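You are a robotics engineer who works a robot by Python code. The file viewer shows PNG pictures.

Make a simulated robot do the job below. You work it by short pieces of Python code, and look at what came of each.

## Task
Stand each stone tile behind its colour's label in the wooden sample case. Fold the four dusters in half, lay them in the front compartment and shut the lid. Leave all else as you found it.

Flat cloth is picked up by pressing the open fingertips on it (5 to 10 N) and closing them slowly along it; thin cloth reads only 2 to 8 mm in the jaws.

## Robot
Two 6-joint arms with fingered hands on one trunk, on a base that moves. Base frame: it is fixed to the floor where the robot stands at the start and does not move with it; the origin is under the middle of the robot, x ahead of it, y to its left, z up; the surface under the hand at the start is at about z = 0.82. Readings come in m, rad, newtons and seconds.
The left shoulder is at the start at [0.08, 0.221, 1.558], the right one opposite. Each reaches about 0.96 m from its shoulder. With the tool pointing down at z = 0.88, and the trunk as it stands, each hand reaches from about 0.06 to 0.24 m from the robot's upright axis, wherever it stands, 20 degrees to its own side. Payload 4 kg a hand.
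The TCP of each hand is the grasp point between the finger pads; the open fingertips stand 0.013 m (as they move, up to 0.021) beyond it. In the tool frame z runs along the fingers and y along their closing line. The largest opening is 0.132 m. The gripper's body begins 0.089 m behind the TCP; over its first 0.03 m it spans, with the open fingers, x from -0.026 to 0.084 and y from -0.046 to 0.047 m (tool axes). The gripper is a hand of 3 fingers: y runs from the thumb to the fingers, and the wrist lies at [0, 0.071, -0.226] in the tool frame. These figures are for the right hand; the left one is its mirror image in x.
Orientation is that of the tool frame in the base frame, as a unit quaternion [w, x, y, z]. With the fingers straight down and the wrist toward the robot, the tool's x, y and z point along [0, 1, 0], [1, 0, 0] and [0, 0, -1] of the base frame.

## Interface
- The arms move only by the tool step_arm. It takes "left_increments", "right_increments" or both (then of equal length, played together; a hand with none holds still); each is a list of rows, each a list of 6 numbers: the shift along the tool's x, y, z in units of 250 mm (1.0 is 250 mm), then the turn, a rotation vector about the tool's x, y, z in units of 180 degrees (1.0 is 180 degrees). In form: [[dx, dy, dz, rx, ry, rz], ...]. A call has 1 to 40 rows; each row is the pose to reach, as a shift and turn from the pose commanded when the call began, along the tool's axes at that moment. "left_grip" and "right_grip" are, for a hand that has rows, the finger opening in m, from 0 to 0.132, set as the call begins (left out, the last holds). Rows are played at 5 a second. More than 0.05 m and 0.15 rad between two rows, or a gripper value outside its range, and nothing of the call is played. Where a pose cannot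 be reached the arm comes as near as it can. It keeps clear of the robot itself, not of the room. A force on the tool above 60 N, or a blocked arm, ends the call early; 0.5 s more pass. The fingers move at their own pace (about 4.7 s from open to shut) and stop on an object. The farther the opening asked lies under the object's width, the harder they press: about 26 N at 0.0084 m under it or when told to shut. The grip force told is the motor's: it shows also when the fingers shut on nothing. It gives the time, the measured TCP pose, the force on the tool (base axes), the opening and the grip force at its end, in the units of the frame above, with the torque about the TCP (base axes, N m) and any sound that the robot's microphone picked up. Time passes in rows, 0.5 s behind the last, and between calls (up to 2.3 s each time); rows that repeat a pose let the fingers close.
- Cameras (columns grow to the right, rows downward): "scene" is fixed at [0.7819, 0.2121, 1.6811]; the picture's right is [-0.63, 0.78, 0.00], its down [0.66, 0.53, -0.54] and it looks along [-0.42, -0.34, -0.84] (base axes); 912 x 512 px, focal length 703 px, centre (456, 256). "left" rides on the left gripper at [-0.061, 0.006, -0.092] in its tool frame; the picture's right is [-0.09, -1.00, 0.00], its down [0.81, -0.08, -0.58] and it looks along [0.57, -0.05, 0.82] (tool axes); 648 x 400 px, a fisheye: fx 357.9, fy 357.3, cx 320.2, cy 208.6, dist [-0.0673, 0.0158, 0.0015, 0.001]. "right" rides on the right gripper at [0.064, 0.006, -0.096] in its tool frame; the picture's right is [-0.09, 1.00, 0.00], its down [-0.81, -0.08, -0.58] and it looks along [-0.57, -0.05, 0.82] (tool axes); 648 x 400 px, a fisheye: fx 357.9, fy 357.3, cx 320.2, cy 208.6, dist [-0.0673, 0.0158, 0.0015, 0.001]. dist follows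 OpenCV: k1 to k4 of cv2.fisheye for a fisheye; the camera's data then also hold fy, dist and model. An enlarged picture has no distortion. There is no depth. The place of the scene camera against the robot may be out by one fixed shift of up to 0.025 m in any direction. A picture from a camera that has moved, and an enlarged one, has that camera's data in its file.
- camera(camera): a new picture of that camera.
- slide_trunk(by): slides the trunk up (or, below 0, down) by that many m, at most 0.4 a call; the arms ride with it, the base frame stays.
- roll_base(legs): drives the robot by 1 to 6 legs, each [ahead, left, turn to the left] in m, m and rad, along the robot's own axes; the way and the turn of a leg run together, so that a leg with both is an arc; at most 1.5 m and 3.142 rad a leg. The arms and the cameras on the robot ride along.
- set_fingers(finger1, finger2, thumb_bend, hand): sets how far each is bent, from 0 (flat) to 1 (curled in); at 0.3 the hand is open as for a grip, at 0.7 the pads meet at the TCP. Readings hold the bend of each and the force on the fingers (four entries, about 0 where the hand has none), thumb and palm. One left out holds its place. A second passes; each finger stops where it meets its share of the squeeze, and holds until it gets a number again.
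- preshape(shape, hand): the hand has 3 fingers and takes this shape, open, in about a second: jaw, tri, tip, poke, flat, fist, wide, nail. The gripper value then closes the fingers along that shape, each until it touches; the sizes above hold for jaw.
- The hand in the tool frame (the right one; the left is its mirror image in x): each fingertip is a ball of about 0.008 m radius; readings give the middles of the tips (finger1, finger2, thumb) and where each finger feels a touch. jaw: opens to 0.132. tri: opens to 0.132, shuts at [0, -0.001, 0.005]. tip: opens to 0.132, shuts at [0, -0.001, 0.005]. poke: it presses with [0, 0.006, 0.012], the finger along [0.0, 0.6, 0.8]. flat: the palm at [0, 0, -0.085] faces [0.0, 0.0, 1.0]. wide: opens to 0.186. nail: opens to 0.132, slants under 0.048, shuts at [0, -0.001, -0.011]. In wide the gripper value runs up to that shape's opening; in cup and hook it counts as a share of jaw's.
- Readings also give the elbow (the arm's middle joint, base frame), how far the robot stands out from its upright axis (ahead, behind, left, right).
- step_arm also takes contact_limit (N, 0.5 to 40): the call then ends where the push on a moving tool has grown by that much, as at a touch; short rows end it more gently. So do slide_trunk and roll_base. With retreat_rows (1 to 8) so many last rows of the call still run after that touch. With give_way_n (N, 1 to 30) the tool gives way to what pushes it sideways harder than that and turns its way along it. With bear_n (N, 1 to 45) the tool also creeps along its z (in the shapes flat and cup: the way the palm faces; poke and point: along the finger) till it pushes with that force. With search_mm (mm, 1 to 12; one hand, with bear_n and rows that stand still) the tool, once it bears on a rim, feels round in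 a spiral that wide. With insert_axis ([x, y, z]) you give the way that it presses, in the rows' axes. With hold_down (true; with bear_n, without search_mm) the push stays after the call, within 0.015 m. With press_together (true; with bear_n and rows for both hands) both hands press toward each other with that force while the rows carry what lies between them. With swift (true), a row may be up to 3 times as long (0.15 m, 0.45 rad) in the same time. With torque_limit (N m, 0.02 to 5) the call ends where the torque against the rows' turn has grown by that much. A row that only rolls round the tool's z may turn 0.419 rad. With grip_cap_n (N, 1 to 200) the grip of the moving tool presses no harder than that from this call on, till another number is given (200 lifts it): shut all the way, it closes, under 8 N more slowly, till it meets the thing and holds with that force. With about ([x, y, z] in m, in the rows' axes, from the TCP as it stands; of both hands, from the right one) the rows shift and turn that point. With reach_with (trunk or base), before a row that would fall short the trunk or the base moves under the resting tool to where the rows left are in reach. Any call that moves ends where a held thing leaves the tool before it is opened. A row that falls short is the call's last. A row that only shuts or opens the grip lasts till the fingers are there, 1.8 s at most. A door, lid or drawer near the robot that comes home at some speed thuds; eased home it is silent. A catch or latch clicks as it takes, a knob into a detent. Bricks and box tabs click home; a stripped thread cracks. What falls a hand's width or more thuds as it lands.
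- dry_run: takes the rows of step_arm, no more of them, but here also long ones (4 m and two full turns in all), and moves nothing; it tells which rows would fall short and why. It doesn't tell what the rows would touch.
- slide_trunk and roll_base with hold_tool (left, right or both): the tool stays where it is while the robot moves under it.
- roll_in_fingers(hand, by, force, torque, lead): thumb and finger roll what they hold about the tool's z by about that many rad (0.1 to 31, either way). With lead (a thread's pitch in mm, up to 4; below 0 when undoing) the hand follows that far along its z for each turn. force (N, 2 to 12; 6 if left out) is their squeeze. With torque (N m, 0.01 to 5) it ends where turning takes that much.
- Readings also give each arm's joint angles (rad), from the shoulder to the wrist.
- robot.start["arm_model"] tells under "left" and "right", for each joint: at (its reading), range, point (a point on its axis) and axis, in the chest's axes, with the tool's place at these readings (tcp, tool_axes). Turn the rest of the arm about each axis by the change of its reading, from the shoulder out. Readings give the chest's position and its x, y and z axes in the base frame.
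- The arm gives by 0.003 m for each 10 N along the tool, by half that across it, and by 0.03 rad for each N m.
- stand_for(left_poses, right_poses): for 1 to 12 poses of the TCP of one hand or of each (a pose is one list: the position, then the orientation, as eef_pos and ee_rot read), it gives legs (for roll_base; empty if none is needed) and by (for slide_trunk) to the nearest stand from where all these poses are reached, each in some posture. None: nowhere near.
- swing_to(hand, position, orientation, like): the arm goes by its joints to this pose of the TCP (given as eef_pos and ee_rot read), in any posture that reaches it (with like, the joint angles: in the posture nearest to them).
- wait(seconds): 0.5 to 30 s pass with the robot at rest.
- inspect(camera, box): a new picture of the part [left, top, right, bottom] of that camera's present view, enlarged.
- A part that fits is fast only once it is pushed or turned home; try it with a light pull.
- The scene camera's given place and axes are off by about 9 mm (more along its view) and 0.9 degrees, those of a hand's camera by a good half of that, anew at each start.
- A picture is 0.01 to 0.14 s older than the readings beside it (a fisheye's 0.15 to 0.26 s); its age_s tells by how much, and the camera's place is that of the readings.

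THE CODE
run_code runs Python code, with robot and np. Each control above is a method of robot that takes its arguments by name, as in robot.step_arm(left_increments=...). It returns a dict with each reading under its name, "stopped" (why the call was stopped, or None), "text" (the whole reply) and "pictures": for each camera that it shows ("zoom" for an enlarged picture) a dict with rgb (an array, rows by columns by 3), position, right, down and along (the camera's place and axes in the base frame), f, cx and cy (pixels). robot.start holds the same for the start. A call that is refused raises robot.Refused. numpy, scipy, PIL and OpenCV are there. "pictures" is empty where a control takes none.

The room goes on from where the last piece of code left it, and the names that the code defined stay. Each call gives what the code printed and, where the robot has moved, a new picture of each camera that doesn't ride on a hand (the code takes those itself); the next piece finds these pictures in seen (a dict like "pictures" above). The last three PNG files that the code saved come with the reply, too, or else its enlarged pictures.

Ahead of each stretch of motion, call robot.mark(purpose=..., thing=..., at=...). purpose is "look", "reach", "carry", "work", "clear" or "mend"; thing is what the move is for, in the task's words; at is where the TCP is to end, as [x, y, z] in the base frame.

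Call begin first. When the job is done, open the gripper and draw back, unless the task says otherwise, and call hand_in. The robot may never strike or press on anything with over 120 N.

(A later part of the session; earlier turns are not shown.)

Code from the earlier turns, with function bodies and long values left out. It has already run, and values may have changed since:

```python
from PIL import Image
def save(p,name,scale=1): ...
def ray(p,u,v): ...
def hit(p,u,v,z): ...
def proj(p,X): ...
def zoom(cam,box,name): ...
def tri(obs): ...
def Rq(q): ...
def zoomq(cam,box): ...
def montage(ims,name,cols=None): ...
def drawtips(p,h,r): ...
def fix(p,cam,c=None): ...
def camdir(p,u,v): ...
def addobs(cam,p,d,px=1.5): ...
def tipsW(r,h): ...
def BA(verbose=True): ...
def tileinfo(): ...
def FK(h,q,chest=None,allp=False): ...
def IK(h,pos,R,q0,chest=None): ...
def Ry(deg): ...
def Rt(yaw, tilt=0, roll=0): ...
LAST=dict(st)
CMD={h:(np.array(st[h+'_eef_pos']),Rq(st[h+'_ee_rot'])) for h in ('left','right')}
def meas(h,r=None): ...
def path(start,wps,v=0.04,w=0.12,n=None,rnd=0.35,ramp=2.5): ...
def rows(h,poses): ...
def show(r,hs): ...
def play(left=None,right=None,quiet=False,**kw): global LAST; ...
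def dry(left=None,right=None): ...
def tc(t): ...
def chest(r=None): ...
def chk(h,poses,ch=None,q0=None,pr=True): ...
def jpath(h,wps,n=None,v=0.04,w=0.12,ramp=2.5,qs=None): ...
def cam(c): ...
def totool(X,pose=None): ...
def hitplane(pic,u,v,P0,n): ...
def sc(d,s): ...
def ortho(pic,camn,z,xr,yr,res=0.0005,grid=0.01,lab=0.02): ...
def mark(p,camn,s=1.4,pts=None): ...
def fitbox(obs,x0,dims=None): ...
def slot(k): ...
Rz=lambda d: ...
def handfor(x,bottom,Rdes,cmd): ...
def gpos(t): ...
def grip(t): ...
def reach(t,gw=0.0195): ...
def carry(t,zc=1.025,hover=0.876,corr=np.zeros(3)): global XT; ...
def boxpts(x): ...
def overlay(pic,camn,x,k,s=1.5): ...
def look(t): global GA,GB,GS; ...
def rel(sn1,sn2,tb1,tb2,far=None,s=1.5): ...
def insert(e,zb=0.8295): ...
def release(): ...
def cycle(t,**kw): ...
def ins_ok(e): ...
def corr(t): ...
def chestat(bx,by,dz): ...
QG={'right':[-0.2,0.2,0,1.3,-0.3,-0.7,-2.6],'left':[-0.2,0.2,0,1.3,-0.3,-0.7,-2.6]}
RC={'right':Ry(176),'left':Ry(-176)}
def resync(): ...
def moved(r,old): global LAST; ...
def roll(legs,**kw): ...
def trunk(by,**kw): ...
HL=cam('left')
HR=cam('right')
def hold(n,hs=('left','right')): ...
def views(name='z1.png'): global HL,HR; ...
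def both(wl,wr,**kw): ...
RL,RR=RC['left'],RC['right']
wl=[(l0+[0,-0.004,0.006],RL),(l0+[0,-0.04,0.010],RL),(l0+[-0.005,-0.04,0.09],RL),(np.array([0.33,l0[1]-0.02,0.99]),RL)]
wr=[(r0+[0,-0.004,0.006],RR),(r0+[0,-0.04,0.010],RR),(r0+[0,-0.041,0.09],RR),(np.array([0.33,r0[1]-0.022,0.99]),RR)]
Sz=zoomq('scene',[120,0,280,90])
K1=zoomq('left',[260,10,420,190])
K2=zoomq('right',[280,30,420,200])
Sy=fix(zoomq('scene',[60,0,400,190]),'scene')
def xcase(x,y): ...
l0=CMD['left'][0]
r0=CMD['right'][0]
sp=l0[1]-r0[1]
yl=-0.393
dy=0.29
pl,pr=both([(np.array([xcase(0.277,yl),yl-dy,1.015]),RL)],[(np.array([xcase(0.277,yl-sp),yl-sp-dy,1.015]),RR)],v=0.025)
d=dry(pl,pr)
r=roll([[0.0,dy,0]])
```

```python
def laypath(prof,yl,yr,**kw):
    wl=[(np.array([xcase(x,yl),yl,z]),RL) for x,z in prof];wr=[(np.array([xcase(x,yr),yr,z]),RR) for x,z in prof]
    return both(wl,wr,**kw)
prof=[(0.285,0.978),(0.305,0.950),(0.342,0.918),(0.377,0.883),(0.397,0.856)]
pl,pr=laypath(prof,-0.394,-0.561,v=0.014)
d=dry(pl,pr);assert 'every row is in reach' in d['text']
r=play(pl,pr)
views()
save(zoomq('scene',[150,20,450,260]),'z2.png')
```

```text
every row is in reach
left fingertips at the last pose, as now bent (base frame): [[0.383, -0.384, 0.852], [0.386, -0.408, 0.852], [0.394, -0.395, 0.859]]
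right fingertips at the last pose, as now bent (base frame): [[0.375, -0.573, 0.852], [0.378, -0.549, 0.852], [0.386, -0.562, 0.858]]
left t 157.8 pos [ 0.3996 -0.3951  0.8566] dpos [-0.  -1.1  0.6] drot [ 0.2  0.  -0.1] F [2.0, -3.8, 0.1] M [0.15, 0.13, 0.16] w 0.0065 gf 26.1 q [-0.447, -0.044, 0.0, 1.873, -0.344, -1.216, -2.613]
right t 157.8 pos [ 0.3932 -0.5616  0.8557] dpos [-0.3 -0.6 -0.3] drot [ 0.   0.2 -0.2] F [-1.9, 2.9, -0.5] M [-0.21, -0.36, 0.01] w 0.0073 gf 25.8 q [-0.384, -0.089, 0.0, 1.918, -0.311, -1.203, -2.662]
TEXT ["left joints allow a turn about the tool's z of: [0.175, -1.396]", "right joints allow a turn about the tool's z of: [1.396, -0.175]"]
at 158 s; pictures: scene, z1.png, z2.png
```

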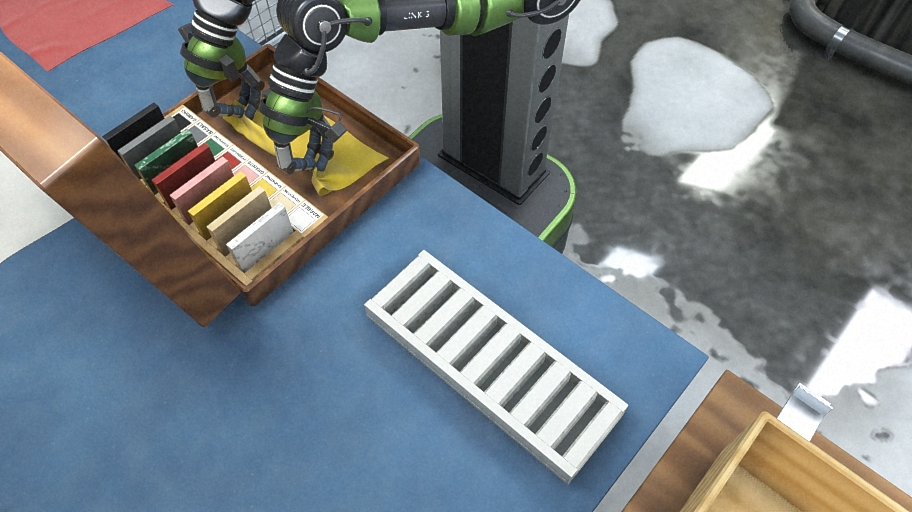

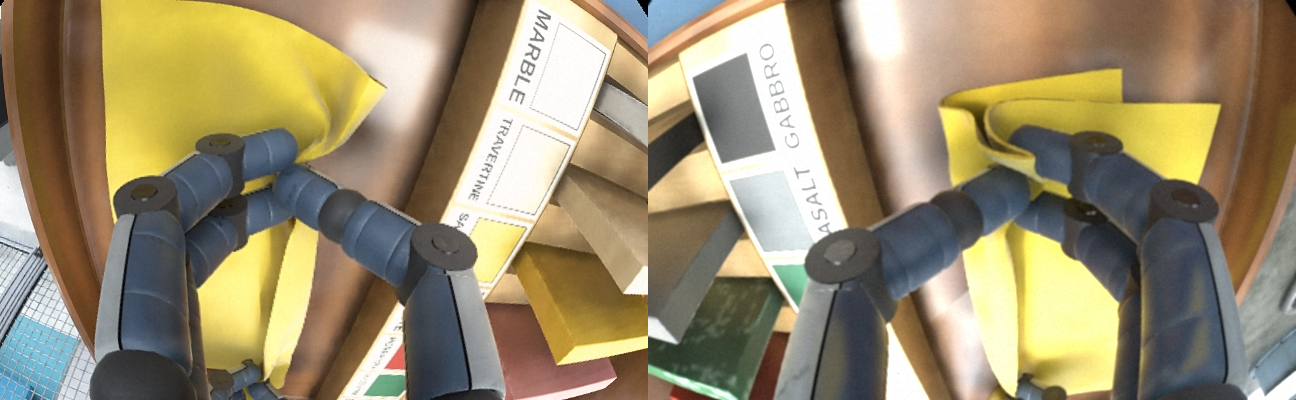

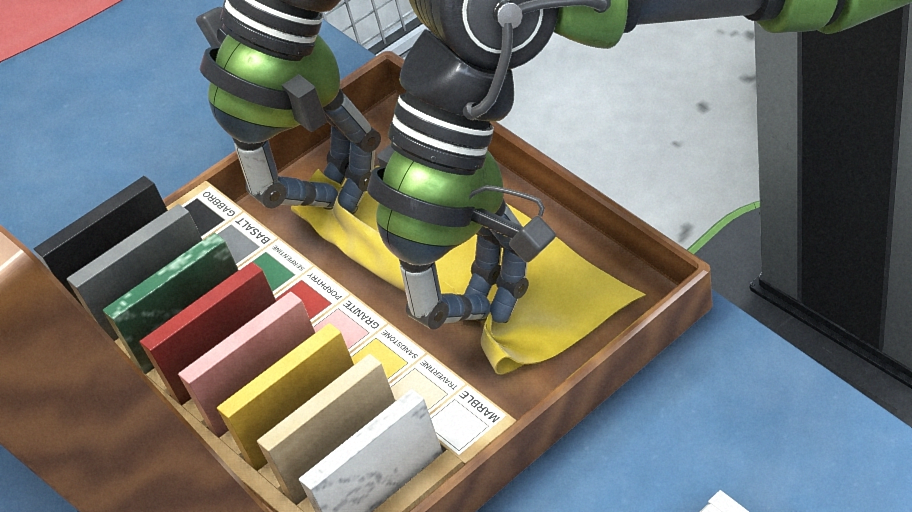

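```python
HRf=fix(HR,'right');HLf=fix(HL,'left')
print('lower',hit(HRf,1121-648,70,0.832).round(3),'upper',hit(HRf,1221-648,104,0.833).round(3),'bulge',hit(HRf,940-648,106,0.836).round(3))
K1=zoomq('left',[60,0,420,150]);K2=zoomq('right',[270,40,600,220]);montage([K1,K2],'z1.png')
Image.fromarray(np.hstack([ortho(K1,'left',0.833,(0.24,0.47),(-0.50,-0.27),res=0.0004,grid=0.01,lab=0.02),ortho(HR,'right',0.833,(0.24,0.47),(-0.65,-0.42),res=0.0004,grid=0.01,lab=0.02)])).save('z2.png')
```

```text
lower [ 0.337 -0.59   0.832] upper [ 0.285 -0.575  0.833] bulge [ 0.405 -0.585  0.836]
at 158 s; pictures: z1.png, z2.png
```

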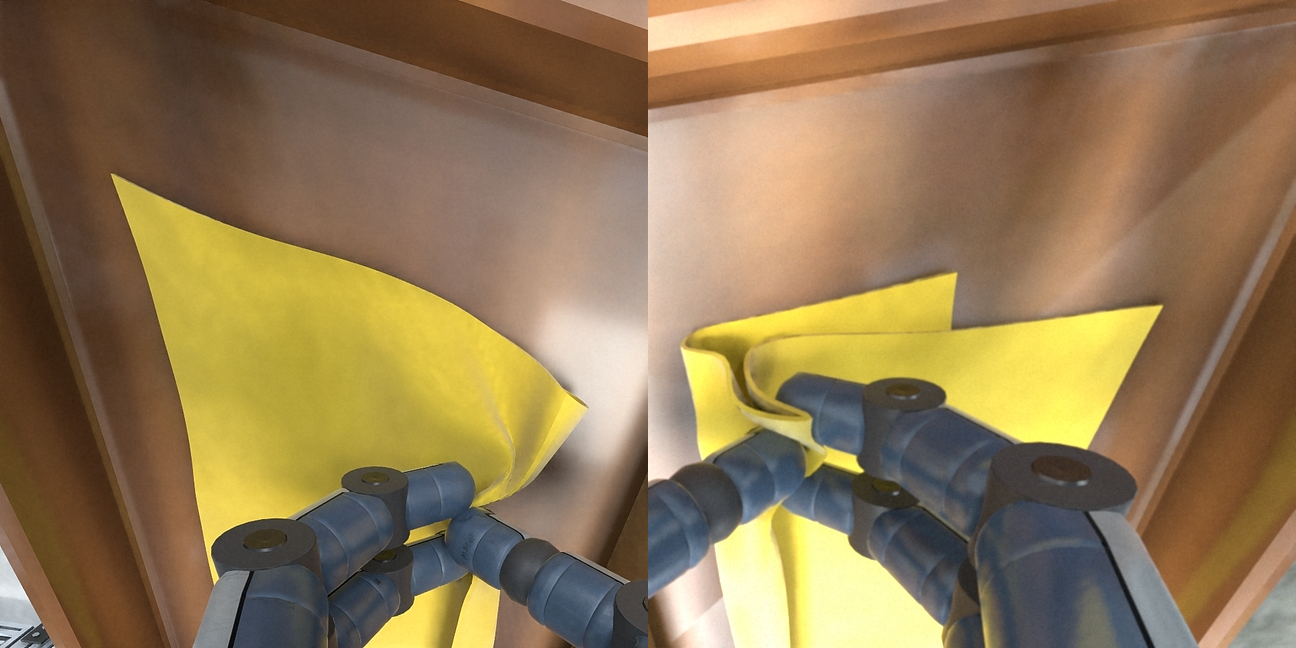

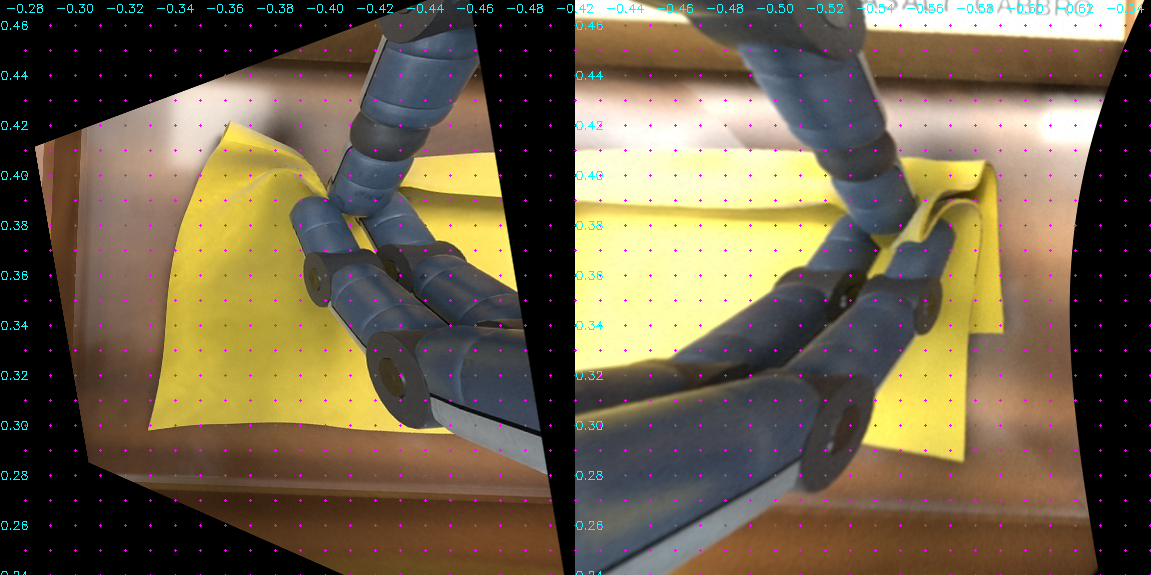

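```python
prof=[(0.402,0.89),(0.422,0.945),(0.430,0.972)]
pl,pr=laypath(prof,-0.394,-0.561,v=0.016)
d=dry(pl,pr);assert 'every row is in reach' in d['text']
robot.mark(purpose='mend',thing='yellow duster',at=[0.325,-0.561,0.858])
r=play(pl,pr)
views()
Sz=zoomq('scene',[180,60,400,240]);save(Sz,'z2.png')
```

```text
every row is in reach
left fingertips at the last pose, as now bent (base frame): [[0.416, -0.384, 0.968], [0.419, -0.408, 0.968], [0.426, -0.395, 0.975]]
right fingertips at the last pose, as now bent (base frame): [[0.408, -0.573, 0.968], [0.411, -0.549, 0.968], [0.419, -0.562, 0.974]]
left t 160.4 pos [ 0.4327 -0.3955  0.9725] dpos [ 0.1 -1.5  0.5] drot [ 0.   0.  -0.1] F [1.7, -3.8, -0.8] M [0.17, 0.09, 0.14] w 0.0065 gf 26.1 q [-0.412, 0.127, 0.0, 2.03, -0.3, -1.517, -2.749]
right t 160.4 pos [ 0.4264 -0.5619  0.9717] dpos [-0.1 -0.9 -0.3] drot [ 0.   0.2 -0.2] F [-1.1, 2.8, -1.5] M [-0.21, -0.26, -0.03] w 0.0073 gf 26.2 q [-0.349, 0.086, 0.0, 2.079, -0.271, -1.515, -2.789]
TEXT ["left joints allow a turn about the tool's z of: [0.175, -1.047]", "right joints allow a turn about the tool's z of: [1.047, -0.175]"]
at 162 s; pictures: scene, z1.png, z2.png
```

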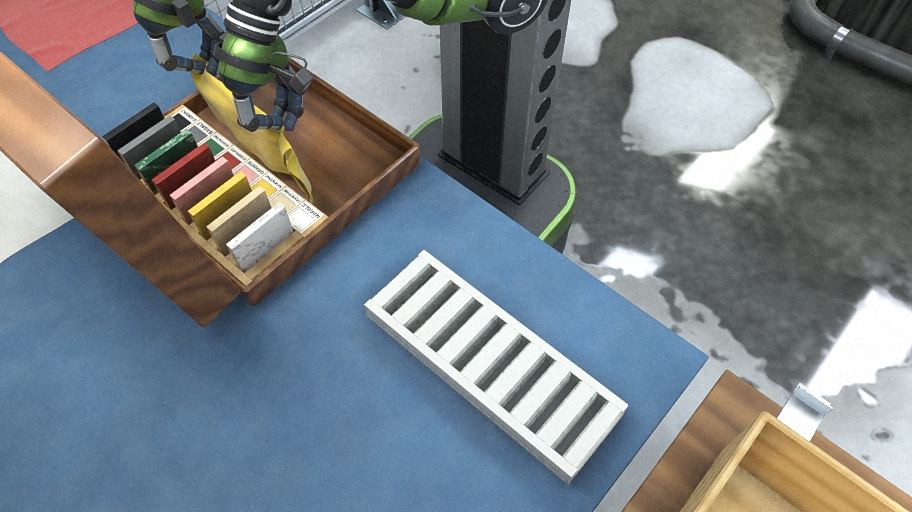

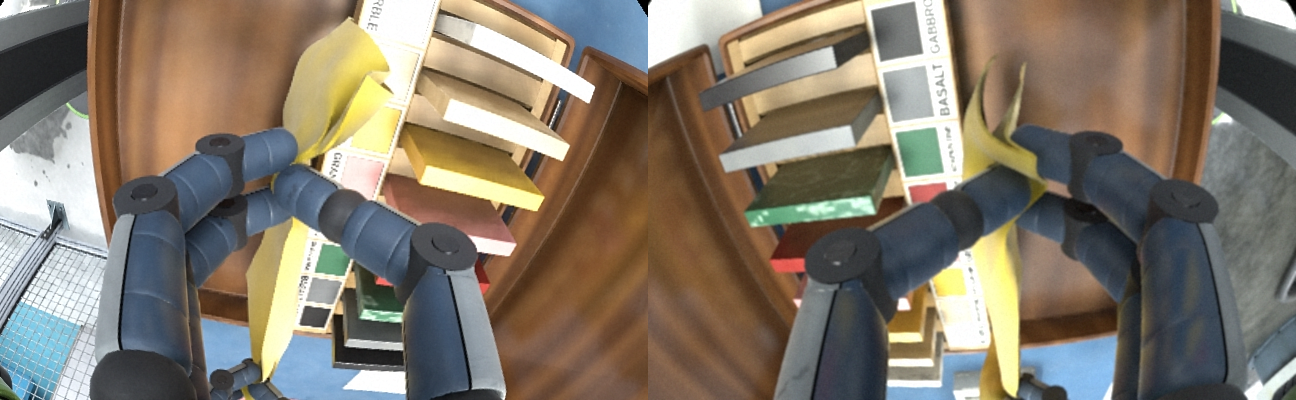

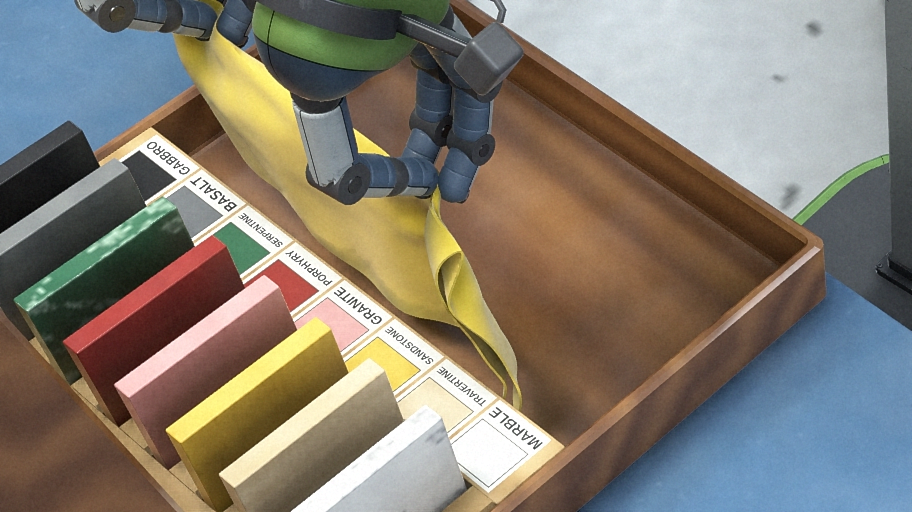

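```python
prof=[(0.417,0.950),(0.384,0.919),(0.349,0.885),(0.326,0.858)]
pl,pr=laypath(prof,-0.394,-0.561,v=0.014)
d=dry(pl,pr);assert 'every row is in reach' in d['text']
r=play(pl,pr)
views()
Sz=zoomq('scene',[180,40,430,240]);save(Sz,'z2.png')
def comp(name='z3.png',z=0.834):
    K1=zoomq('left',[150,0,560,170]);K2=zoomq('right',[80,10,480,200])
    Image.fromarray(np.hstack([ortho(K1,'left',z,(0.24,0.47),(-0.50,-0.27),res=0.0004,grid=0.01,lab=0.02),ortho(K2,'right',z,(0.24,0.47),(-0.65,-0.42),res=0.0004,grid=0.01,lab=0.02)])).save(name)
comp()
```

```text
every row is in reach
left fingertips at the last pose, as now bent (base frame): [[0.312, -0.384, 0.854], [0.315, -0.408, 0.854], [0.322, -0.395, 0.861]]
right fingertips at the last pose, as now bent (base frame): [[0.304, -0.573, 0.854], [0.307, -0.549, 0.854], [0.315, -0.562, 0.86]]
left t 165.2 pos [ 0.3287 -0.3949  0.8579] dpos [ 0.1 -0.9 -0.1] drot [ 0.2  0.  -0.1] F [2.1, -4.2, -0.2] M [0.19, 0.15, 0.16] w 0.0065 gf 25.9 q [-0.548, -0.209, 0.0, 2.037, -0.401, -1.25, -2.517]
right t 165.2 pos [ 0.3222 -0.5618  0.8575] dpos [-0.3 -0.8 -0.5] drot [ 0.   0.2 -0.2] F [-1.1, 2.4, -1.5] M [-0.08, -0.27, 0.02] w 0.0073 gf 25.2 q [-0.478, -0.262, 0.0, 2.08, -0.368, -1.223, -2.566]
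TEXT ["left joints allow a turn about the tool's z of: [0.349, -1.222]", "right joints allow a turn about the tool's z of: [1.222, -0.349]"]
at 165 s; pictures: scene, z1.png, z2.png, z3.png
```

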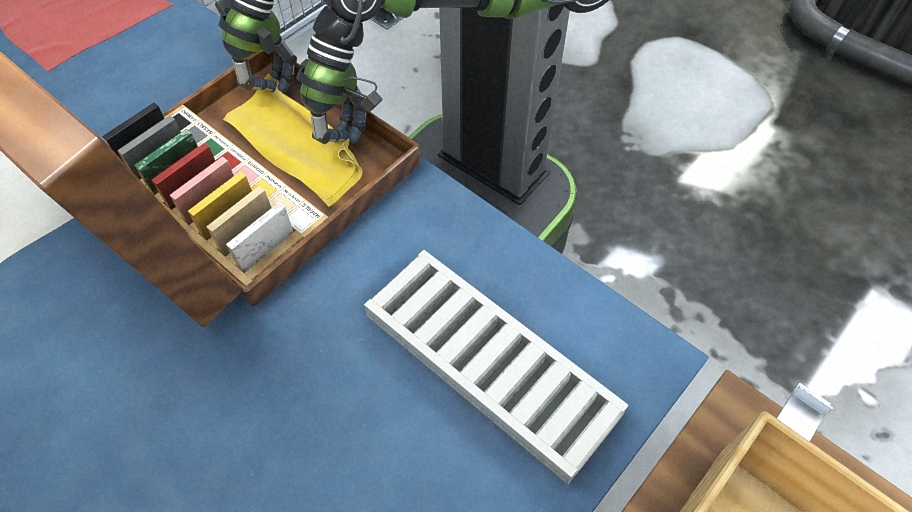

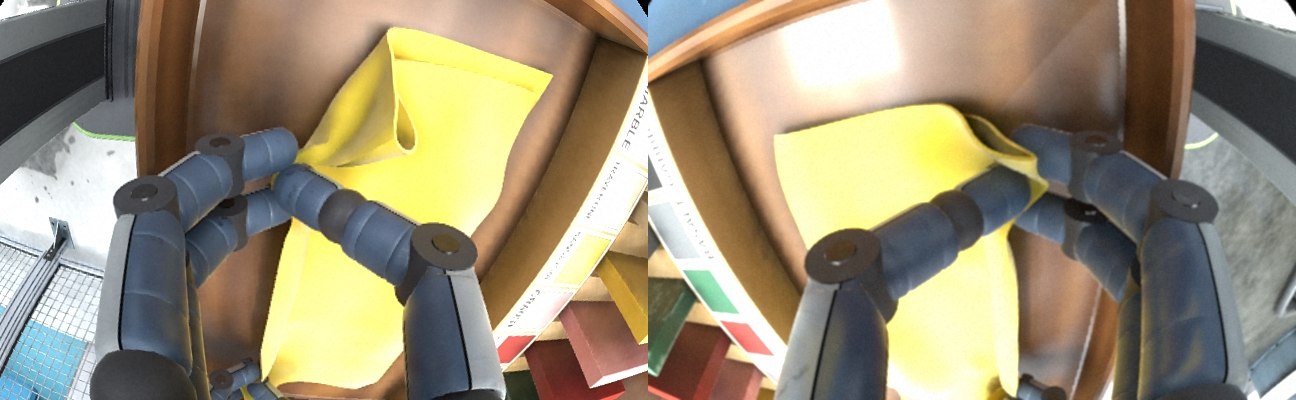

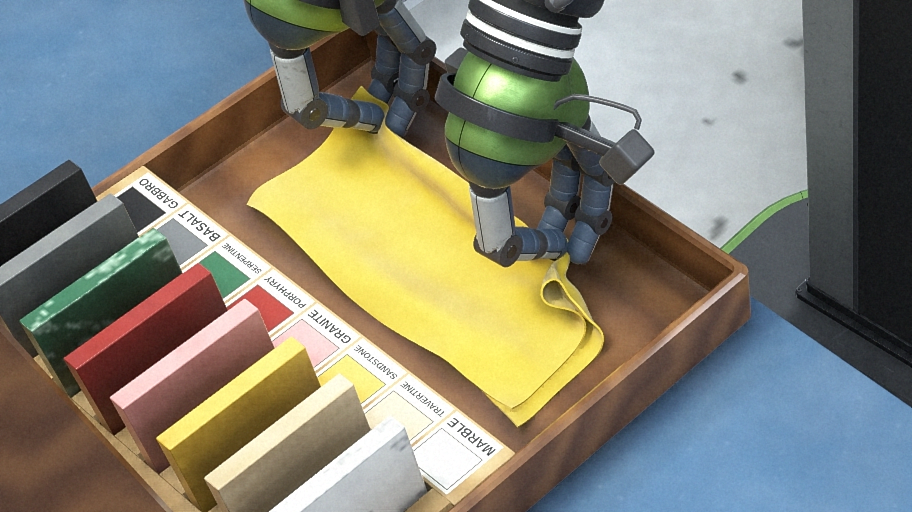

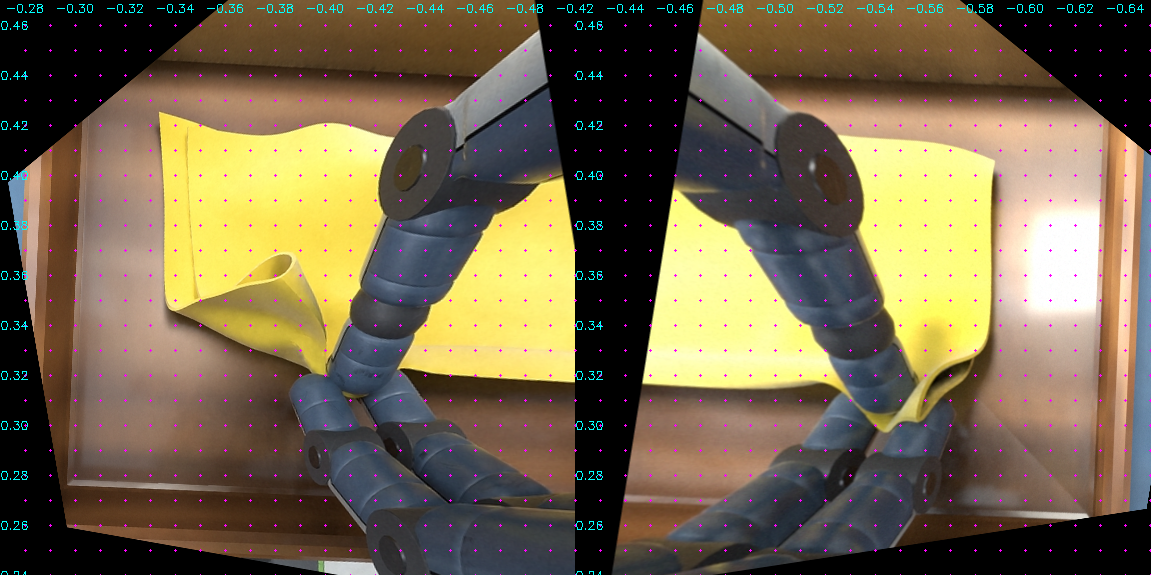

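```python
l0=CMD['left'][0];r0=CMD['right'][0]
robot.mark(purpose='clear',thing='yellow duster',at=[float(r0[0]),float(r0[1]),0.93])
o=[np.array(v) for v in ([0.001,0,0.001],[0.002,0,0.003],[0.003,0,0.006],[0.004,0,0.009],[0.004,0,0.013],[0.004,0,0.02],[0.004,0,0.033],[0.006,0,0.05],[0.010,0,0.065],[0.013,0,0.074])]
r=play([(l0+d,RL) for d in o],[(r0+d,RR) for d in o],left_grip=0.04,right_grip=0.04)
views()
Sz=zoomq('scene',[180,40,430,240]);save(Sz,'z2.png')
Image.fromarray(np.hstack([ortho(HL,'left',0.834,(0.24,0.47),(-0.65,-0.27),res=0.0006,grid=0.02,lab=0.04),ortho(Sz,'scene',0.834,(0.24,0.47),(-0.65,-0.27),res=0.0006,grid=0.02,lab=0.04)])).save('z3.png')
```

```text
left t 168.1 pos [ 0.3417 -0.3949  0.9326] dpos [ 0.1 -0.9  0.6] drot [ 0.2  0.  -0.1] F [1.8, -2.2, -0.4] M [0.17, 0.09, 0.13] w 0.041 gf 0.1 q [-0.527, -0.126, 0.0, 2.185, -0.37, -1.457, -2.625]
right t 168.1 pos [ 0.3355 -0.5624  0.932 ] dpos [ 0.  -1.4  0. ] drot [ 0.   0.2 -0.2] F [-1.0, 0.2, -0.9] M [-0.05, -0.22, 0.01] w 0.0408 gf 0.1 q [-0.456, -0.176, 0.0, 2.232, -0.335, -1.436, -2.67]
TEXT ["left joints allow a turn about the tool's z of: [0.349, -0.873]", "right joints allow a turn about the tool's z of: [1.047, -0.175]"]
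at 168 s; pictures: scene, z1.png, z2.png, z3.png
```

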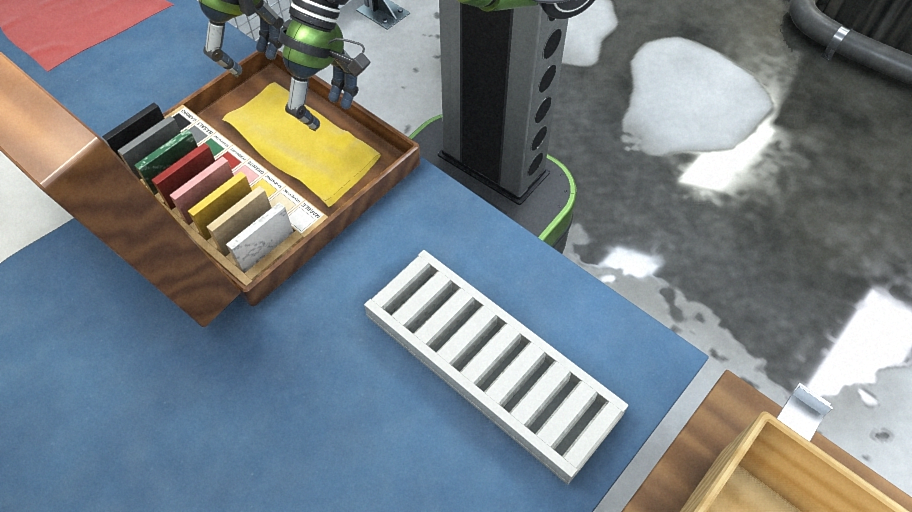

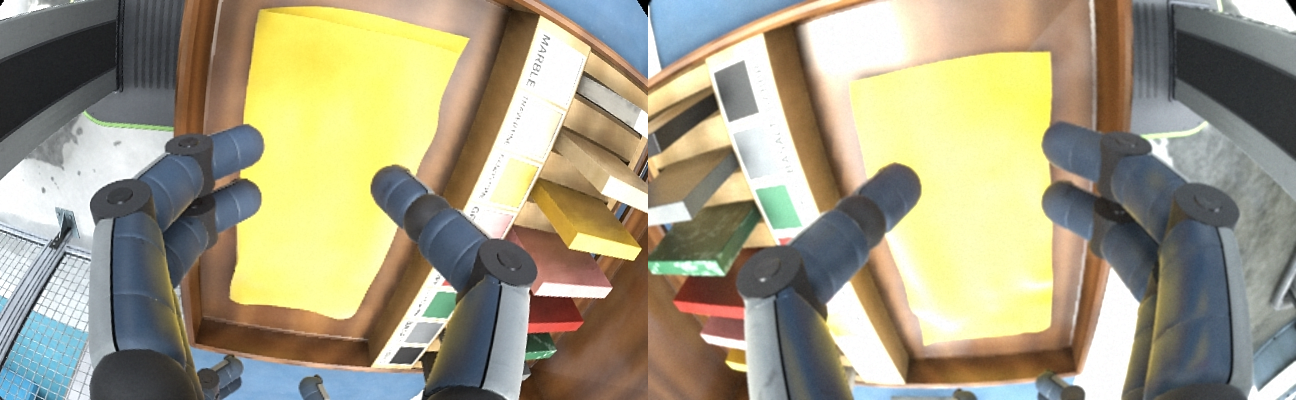

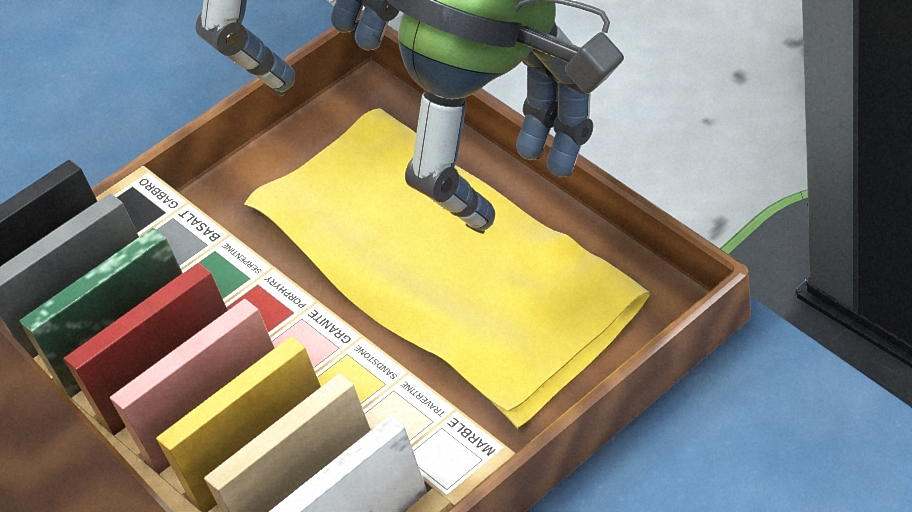

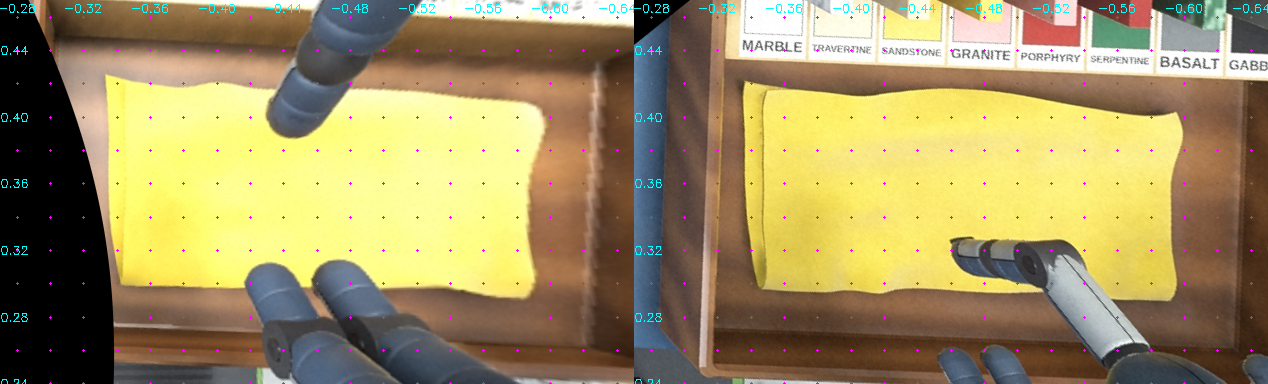

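```python
F1=zoomq('left',[0,150,200,400]);save(F1,'z1.png',1.5)
Sz=zoomq('scene',[180,0,440,110]);save(Sz,'z2.png')
Image.fromarray(np.hstack([ortho(HL,'left',0.0,(-1.2,0.6),(-2.2,-0.6),res=0.003,grid=0.1,lab=0.2),ortho(cam('scene'),'scene',0.0,(-1.2,0.6),(-2.2,-0.6),res=0.003,grid=0.1,lab=0.2)])).save('z3.png')
print(F1['f'],F1['cx'],F1['cy'])
```

```text
484.8 820.4 139.8
at 168 s; pictures: z1.png, z2.png, z3.png
```

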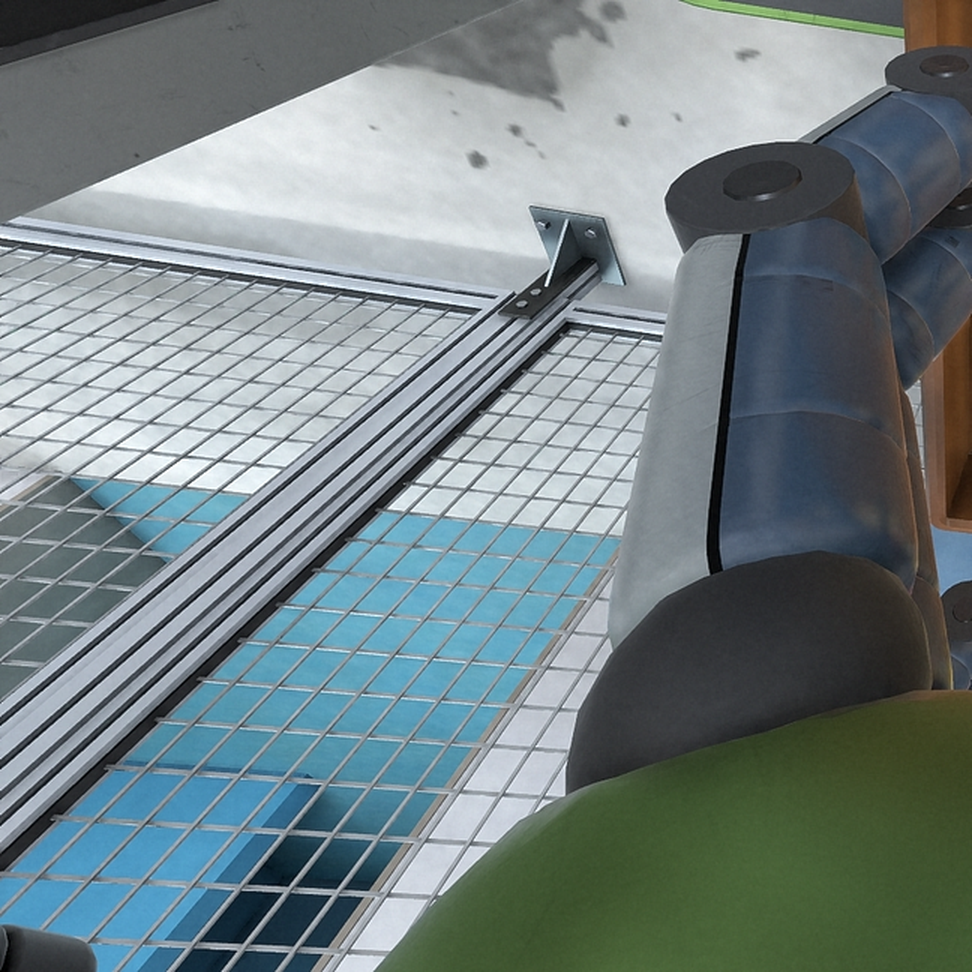

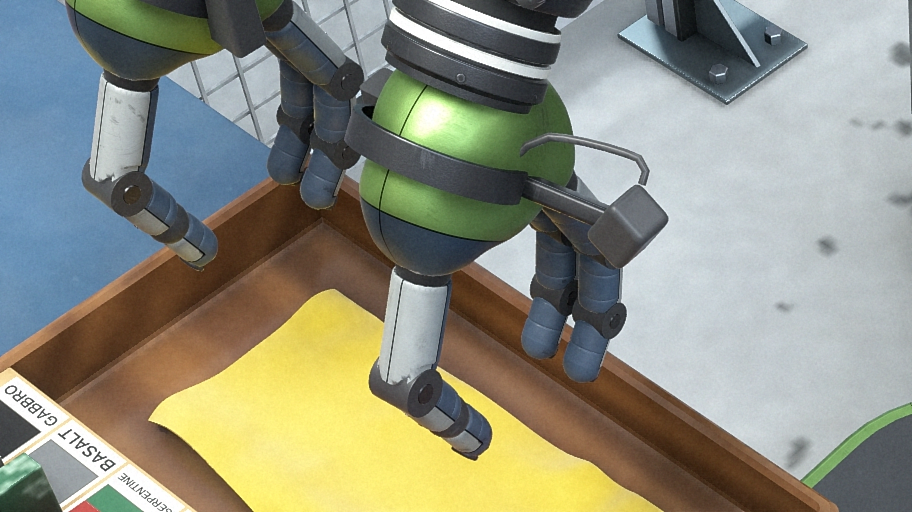

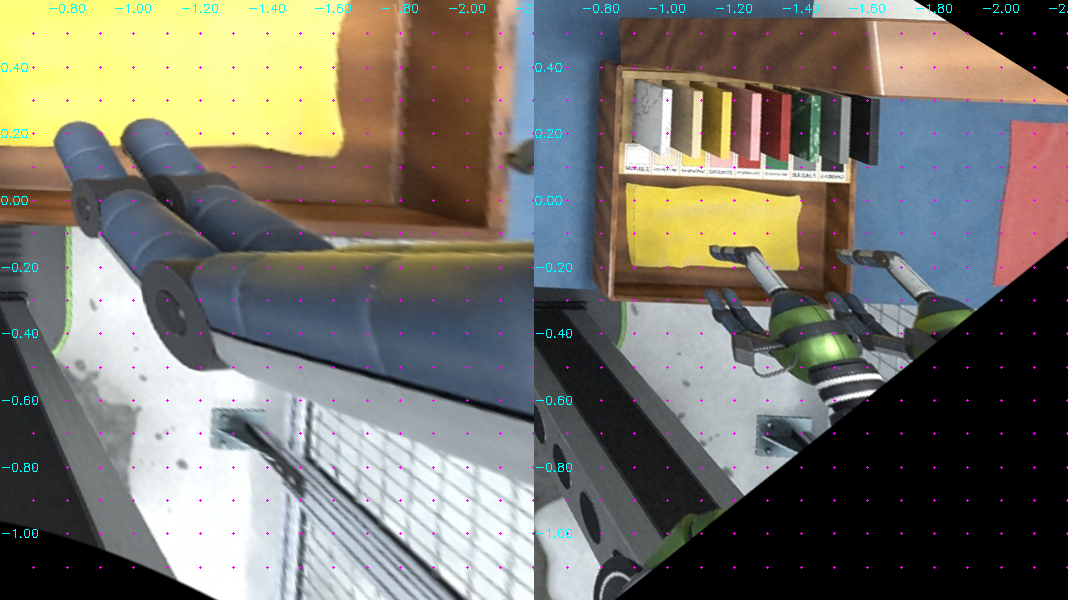

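```python
def goto(x,y,**kw):
    bx,by,th=LAST['robot x, y, heading'];d=Rz(-np.degrees(th))[:2,:2]@np.array([x-bx,y-by])
    return roll([[float(d[0]),float(d[1]),0.0]],**kw)
robot.mark(purpose='reach',thing='red duster',at=[0.365,-1.125,0.835])
r=goto(-0.077,-0.97);assert not r['stopped']
views()
def tops(xr,yr,name='z2.png',res=0.0006,z=0.822):
    Image.fromarray(np.hstack([ortho(HL,'left',z,xr,yr,res=res,grid=0.02,lab=0.04),ortho(HR,'right',z,xr,yr,res=res,grid=0.02,lab=0.04)])).save(name)
tops((0.2,0.6),(-1.24,-0.84))
```

```text
left t 171.2 pos [ 0.3419 -0.8946  0.9322] dpos [0. 0. 0.] drot [0. 0. 0.] F [2.3, -2.2, -0.4] M [0.17, 0.18, 0.13] w 0.041 gf 0.0 q [-0.527, -0.126, 0.0, 2.183, -0.37, -1.457, -2.625]
right t 171.2 pos [ 0.336  -1.0619  0.9321] dpos [0. 0. 0.] drot [0. 0. 0.] F [-1.4, 0.7, -0.8] M [-0.11, -0.3, 0.03] w 0.0408 gf 0.1 q [-0.456, -0.176, 0.0, 2.231, -0.335, -1.436, -2.67]
base [-0.0779, -0.972, 0.007] chest [-0.0764, -0.9654, 1.4085]
at 171 s; pictures: scene, z1.png, z2.png
```

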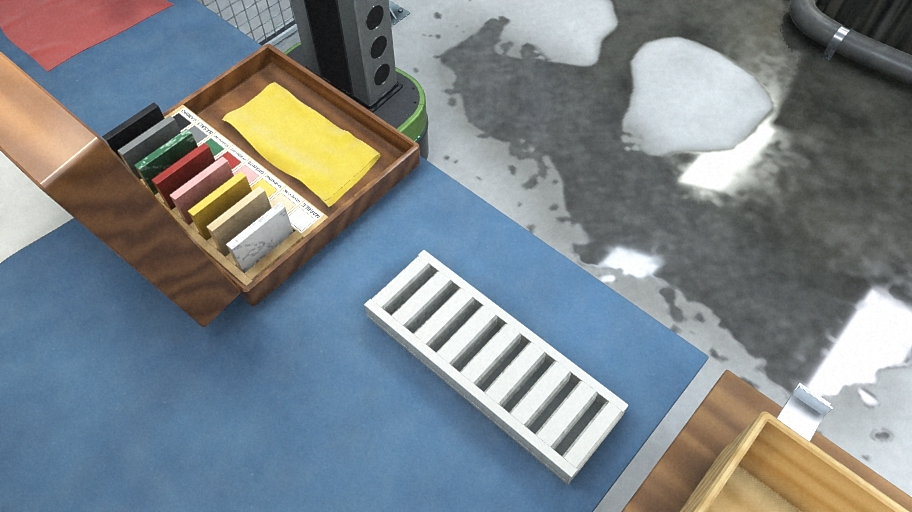

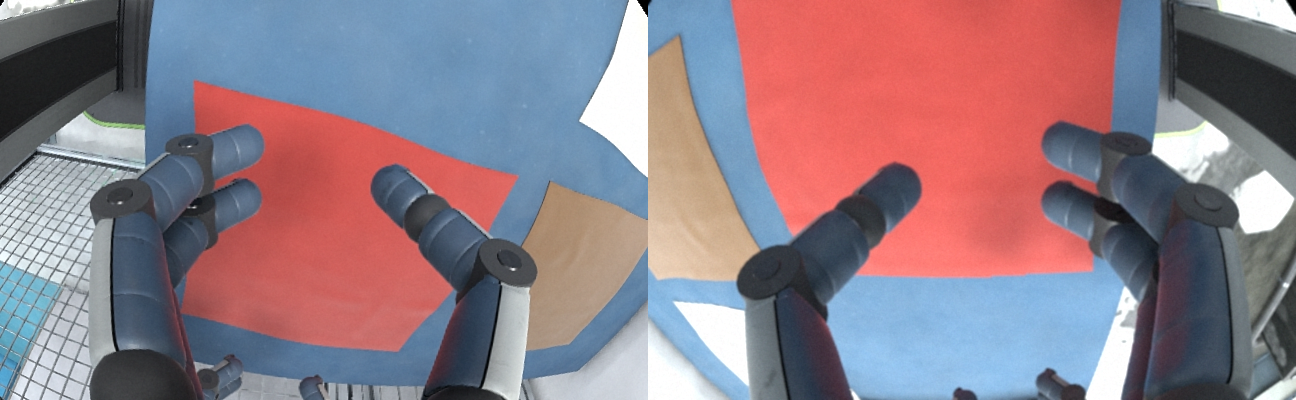

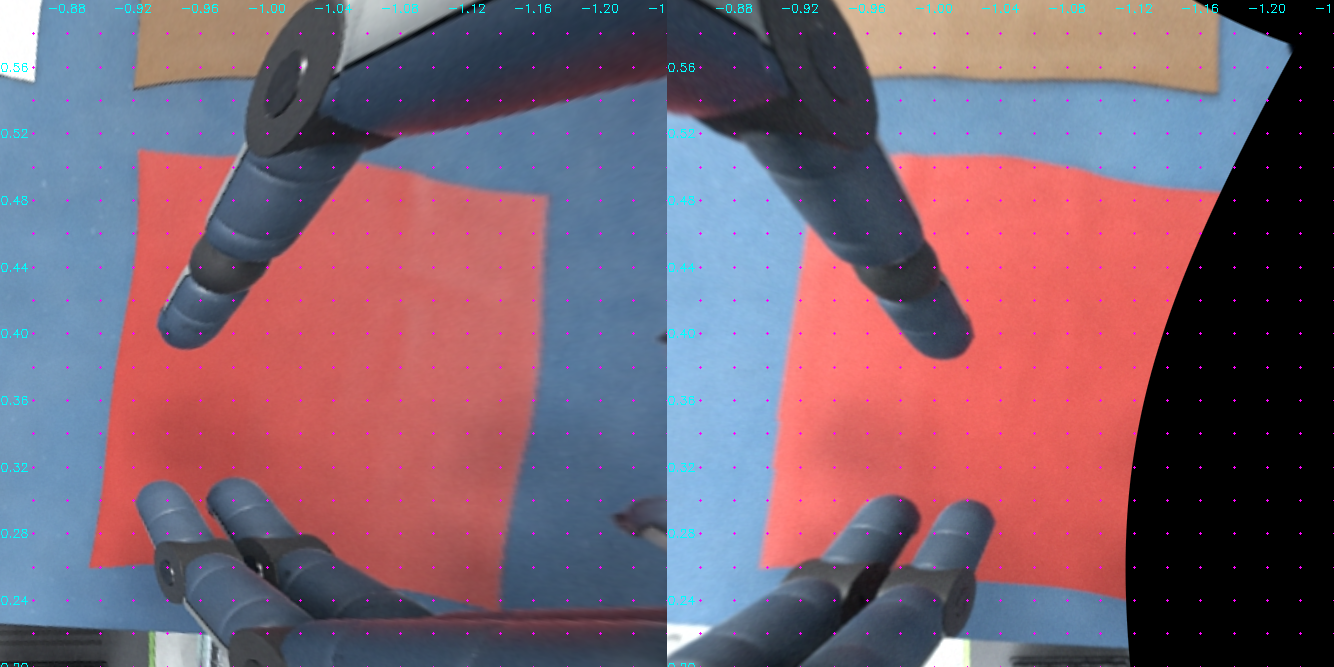

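```python
def pinch(gl,gr,yawl,yawr,name,hs=('left','right'),z=0.840):
    G={'left':(np.r_[gl,z] if gl is not None else None,Ry(yawl)),'right':(np.r_[gr,z] if gr is not None else None,Ry(yawr))}
    W={h:[(G[h][0]+[0,0,0.035],G[h][1]),G[h]] for h in hs}
    n=max(len(path(CMD[h],W[h],v=0.03)) for h in hs);PP={h:path(CMD[h],W[h],v=0.03,n=n) for h in hs}
    d=dry(**PP);assert 'every row is in reach' in d['text']
    robot.mark(purpose='reach',thing=name,at=[float(v) for v in np.r_[G[hs[-1]][0][:2],0.834]])
    r=play(**PP,**{h+'_grip':0.05 for h in hs});assert not r['stopped']
    r=play(**hold(4,hs),bear_n=7)
    robot.mark(purpose='work',thing=name,at=[float(v) for v in np.r_[G[hs[-1]][0][:2],0.834]])
    r=play(**hold(8,hs),bear_n=7,**{h+'_grip':0.0 for h in hs})
    print([r[h+'_fingertips'] for h in hs]);return r
for p_,y in (((0.363,-1.132,0.835),172),((0.37,-1.125,0.92),172),((0.423,-1.08,1.012),174)):
    print(IK('right',np.array(p_),Ry(y),QG['right'],chest())[0].round(2))
r=pinch((0.382,-0.942),(0.363,-1.132),174.3,172,'red duster')
views()
```

```text
[-0.21 -0.21  0.    1.97 -0.25 -1.1  -2.75]
[-0.23 -0.14  0.    2.16 -0.24 -1.36 -2.8 ]
[-0.31  0.13  0.    2.15 -0.26 -1.63 -2.83]
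every row is in reach
left fingertips at the last pose, as now bent (base frame): [[0.356, -0.929, 0.835], [0.353, -0.953, 0.835], [0.411, -0.946, 0.836]]
right fingertips at the last pose, as now bent (base frame): [[0.333, -1.142, 0.834], [0.337, -1.118, 0.834], [0.391, -1.138, 0.835]]
left t 173.3 pos [ 0.382  -0.9441  0.8401] dpos [ 0.  -2.1  0.1] drot [0.3 0.4 0.1] F [2.0, -2.0, 0.0] M [0.13, 0.14, 0.11] w 0.0502 gf 0.2 q [-0.555, -0.042, 0.0, 1.824, -0.312, -1.159, -2.656]
right t 173.3 pos [ 0.3625 -1.1338  0.8394] dpos [-0.5 -1.8 -0.6] drot [ 0.2  0.1 -0. ] F [-1.1, 0.8, -0.3] M [-0.14, -0.21, 0.02] w 0.0497 gf 0.0 q [-0.215, -0.227, 0.0, 1.998, -0.251, -1.117, -2.747]
TEXT ["left joints allow a turn about the tool's z of: [0.175, -1.396]", "right joints allow a turn about the tool's z of: [1.396, -0.175]"]
left t 174.3 pos [ 0.3814 -0.944   0.8342] dpos [0. 0. 0.] drot [0. 0. 0.] F [2.1, -1.6, 8.6] M [0.25, 0.36, 0.11] w 0.0502 gf 0.1 q [-0.553, -0.04, 0.0, 1.803, -0.312, -1.141, -2.651]
right t 174.3 pos [ 0.3627 -1.1339  0.8348] dpos [0. 0. 0.] drot [0. 0. 0.] F [-1.3, -1.0, 9.1] M [0.03, -0.2, 0.05] w 0.0502 gf 0.0 q [-0.211, -0.225, 0.0, 1.981, -0.253, -1.1, -2.745]
TEXT ["left joints allow a turn about the tool's z of: [0.175, -1.571]", "right joints allow a turn about the tool's z of: [1.571, -0.175]"]
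left t 176.0 pos [ 0.3827 -0.944   0.8349] dpos [0. 0. 0.] drot [0. 0. 0.] F [1.6, -3.1, 1.4] M [0.16, 0.15, 0.16] w 0.0343 gf 0.0 q [-0.553, -0.038, 0.0, 1.805, -0.312, -1.147, -2.653]
right t 176.0 pos [ 0.3634 -1.1339  0.8344] dpos [0. 0. 0.] drot [0. 0. 0.] F [-1.9, 0.8, 5.1] M [-0.2, -0.3, 0.01] w 0.0116 gf 0.1 q [-0.213, -0.225, 0.0, 1.983, -0.253, -1.101, -2.744]
STOPPED stopped in row 1 (right hand): the held thing left the tool; the commanded pose is now the measured one
TEXT ["left joints allow a turn about the tool's z of: [0.175, -1.571]", "right joints allow a turn about the tool's z of: [1.571, -0.175]", 'stopped in row 1 (right hand): the held thing left the tool; the commanded pose is now the measured one']
[[[-0.0119, 0.0328, 0.005], [0.0118, 0.032, 0.0049], [0.0004, -0.0184, 0.004]], [[0.0119, 0.0103, 0.005], [-0.0126, 0.013, 0.005], [0.0, -0.0131, 0.0024]]]
at 178 s; pictures: scene, z1.png
```

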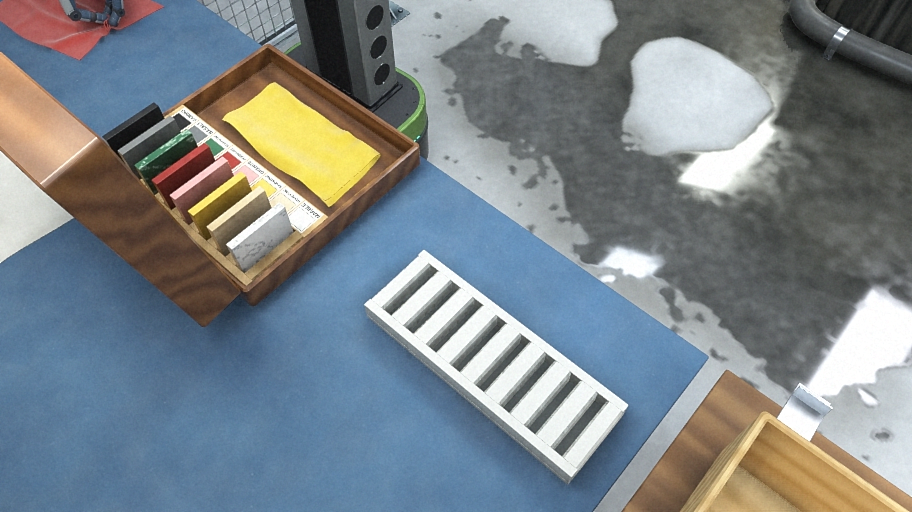

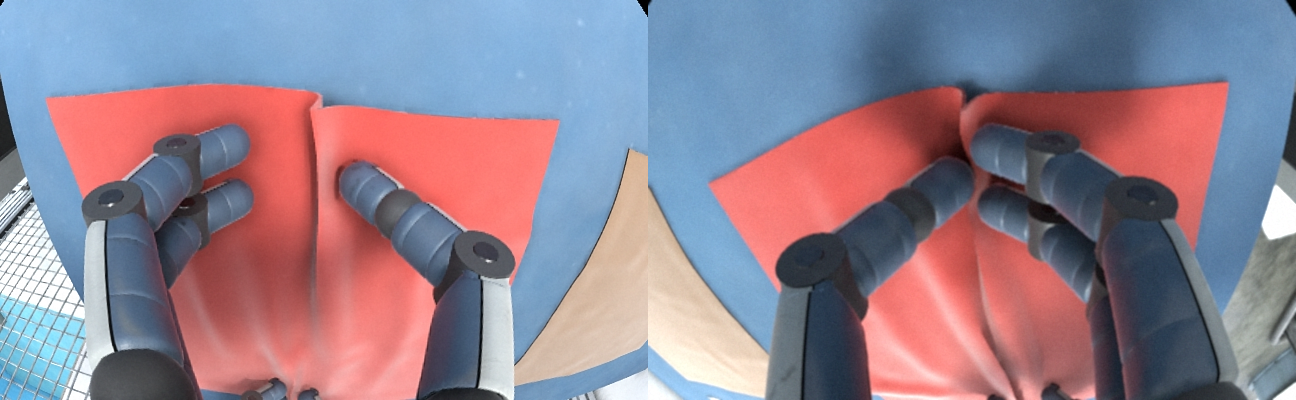

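```python
r=play(**hold(7),bear_n=7,left_grip=0.0,right_grip=0.0)
print(r['left_fingertips'],r['right_fingertips'])
views()
```

```text
left t 179.3 pos [ 0.3827 -0.9442  0.8331] dpos [0. 0. 0.] drot [0. 0. 0.] F [0.6, -3.7, 7.5] M [0.24, 0.24, 0.15] w 0.0073 gf 25.6 q [-0.553, -0.038, 0.0, 1.798, -0.312, -1.138, -2.649]
right t 179.3 pos [ 0.3628 -1.1337  0.8343] dpos [0. 0. 0.] drot [0. 0. 0.] F [-2.6, 2.9, 6.3] M [-0.26, -0.31, -0.01] w 0.0 gf 25.5 q [-0.213, -0.225, 0.0, 1.981, -0.255, -1.1, -2.742]
TEXT ["left joints allow a turn about the tool's z of: [0.175, -1.571]", "right joints allow a turn about the tool's z of: [1.571, -0.175]"]
[[-0.012, 0.0195, 0.0037], [0.0116, 0.0192, 0.0035], [-0.0004, 0.0103, -0.0033]] [[0.0125, 0.003, 0.0045], [-0.0121, 0.0002, 0.0032], [-0.0005, -0.0068, 0.0019]]
at 179 s; pictures: scene, z1.png
```

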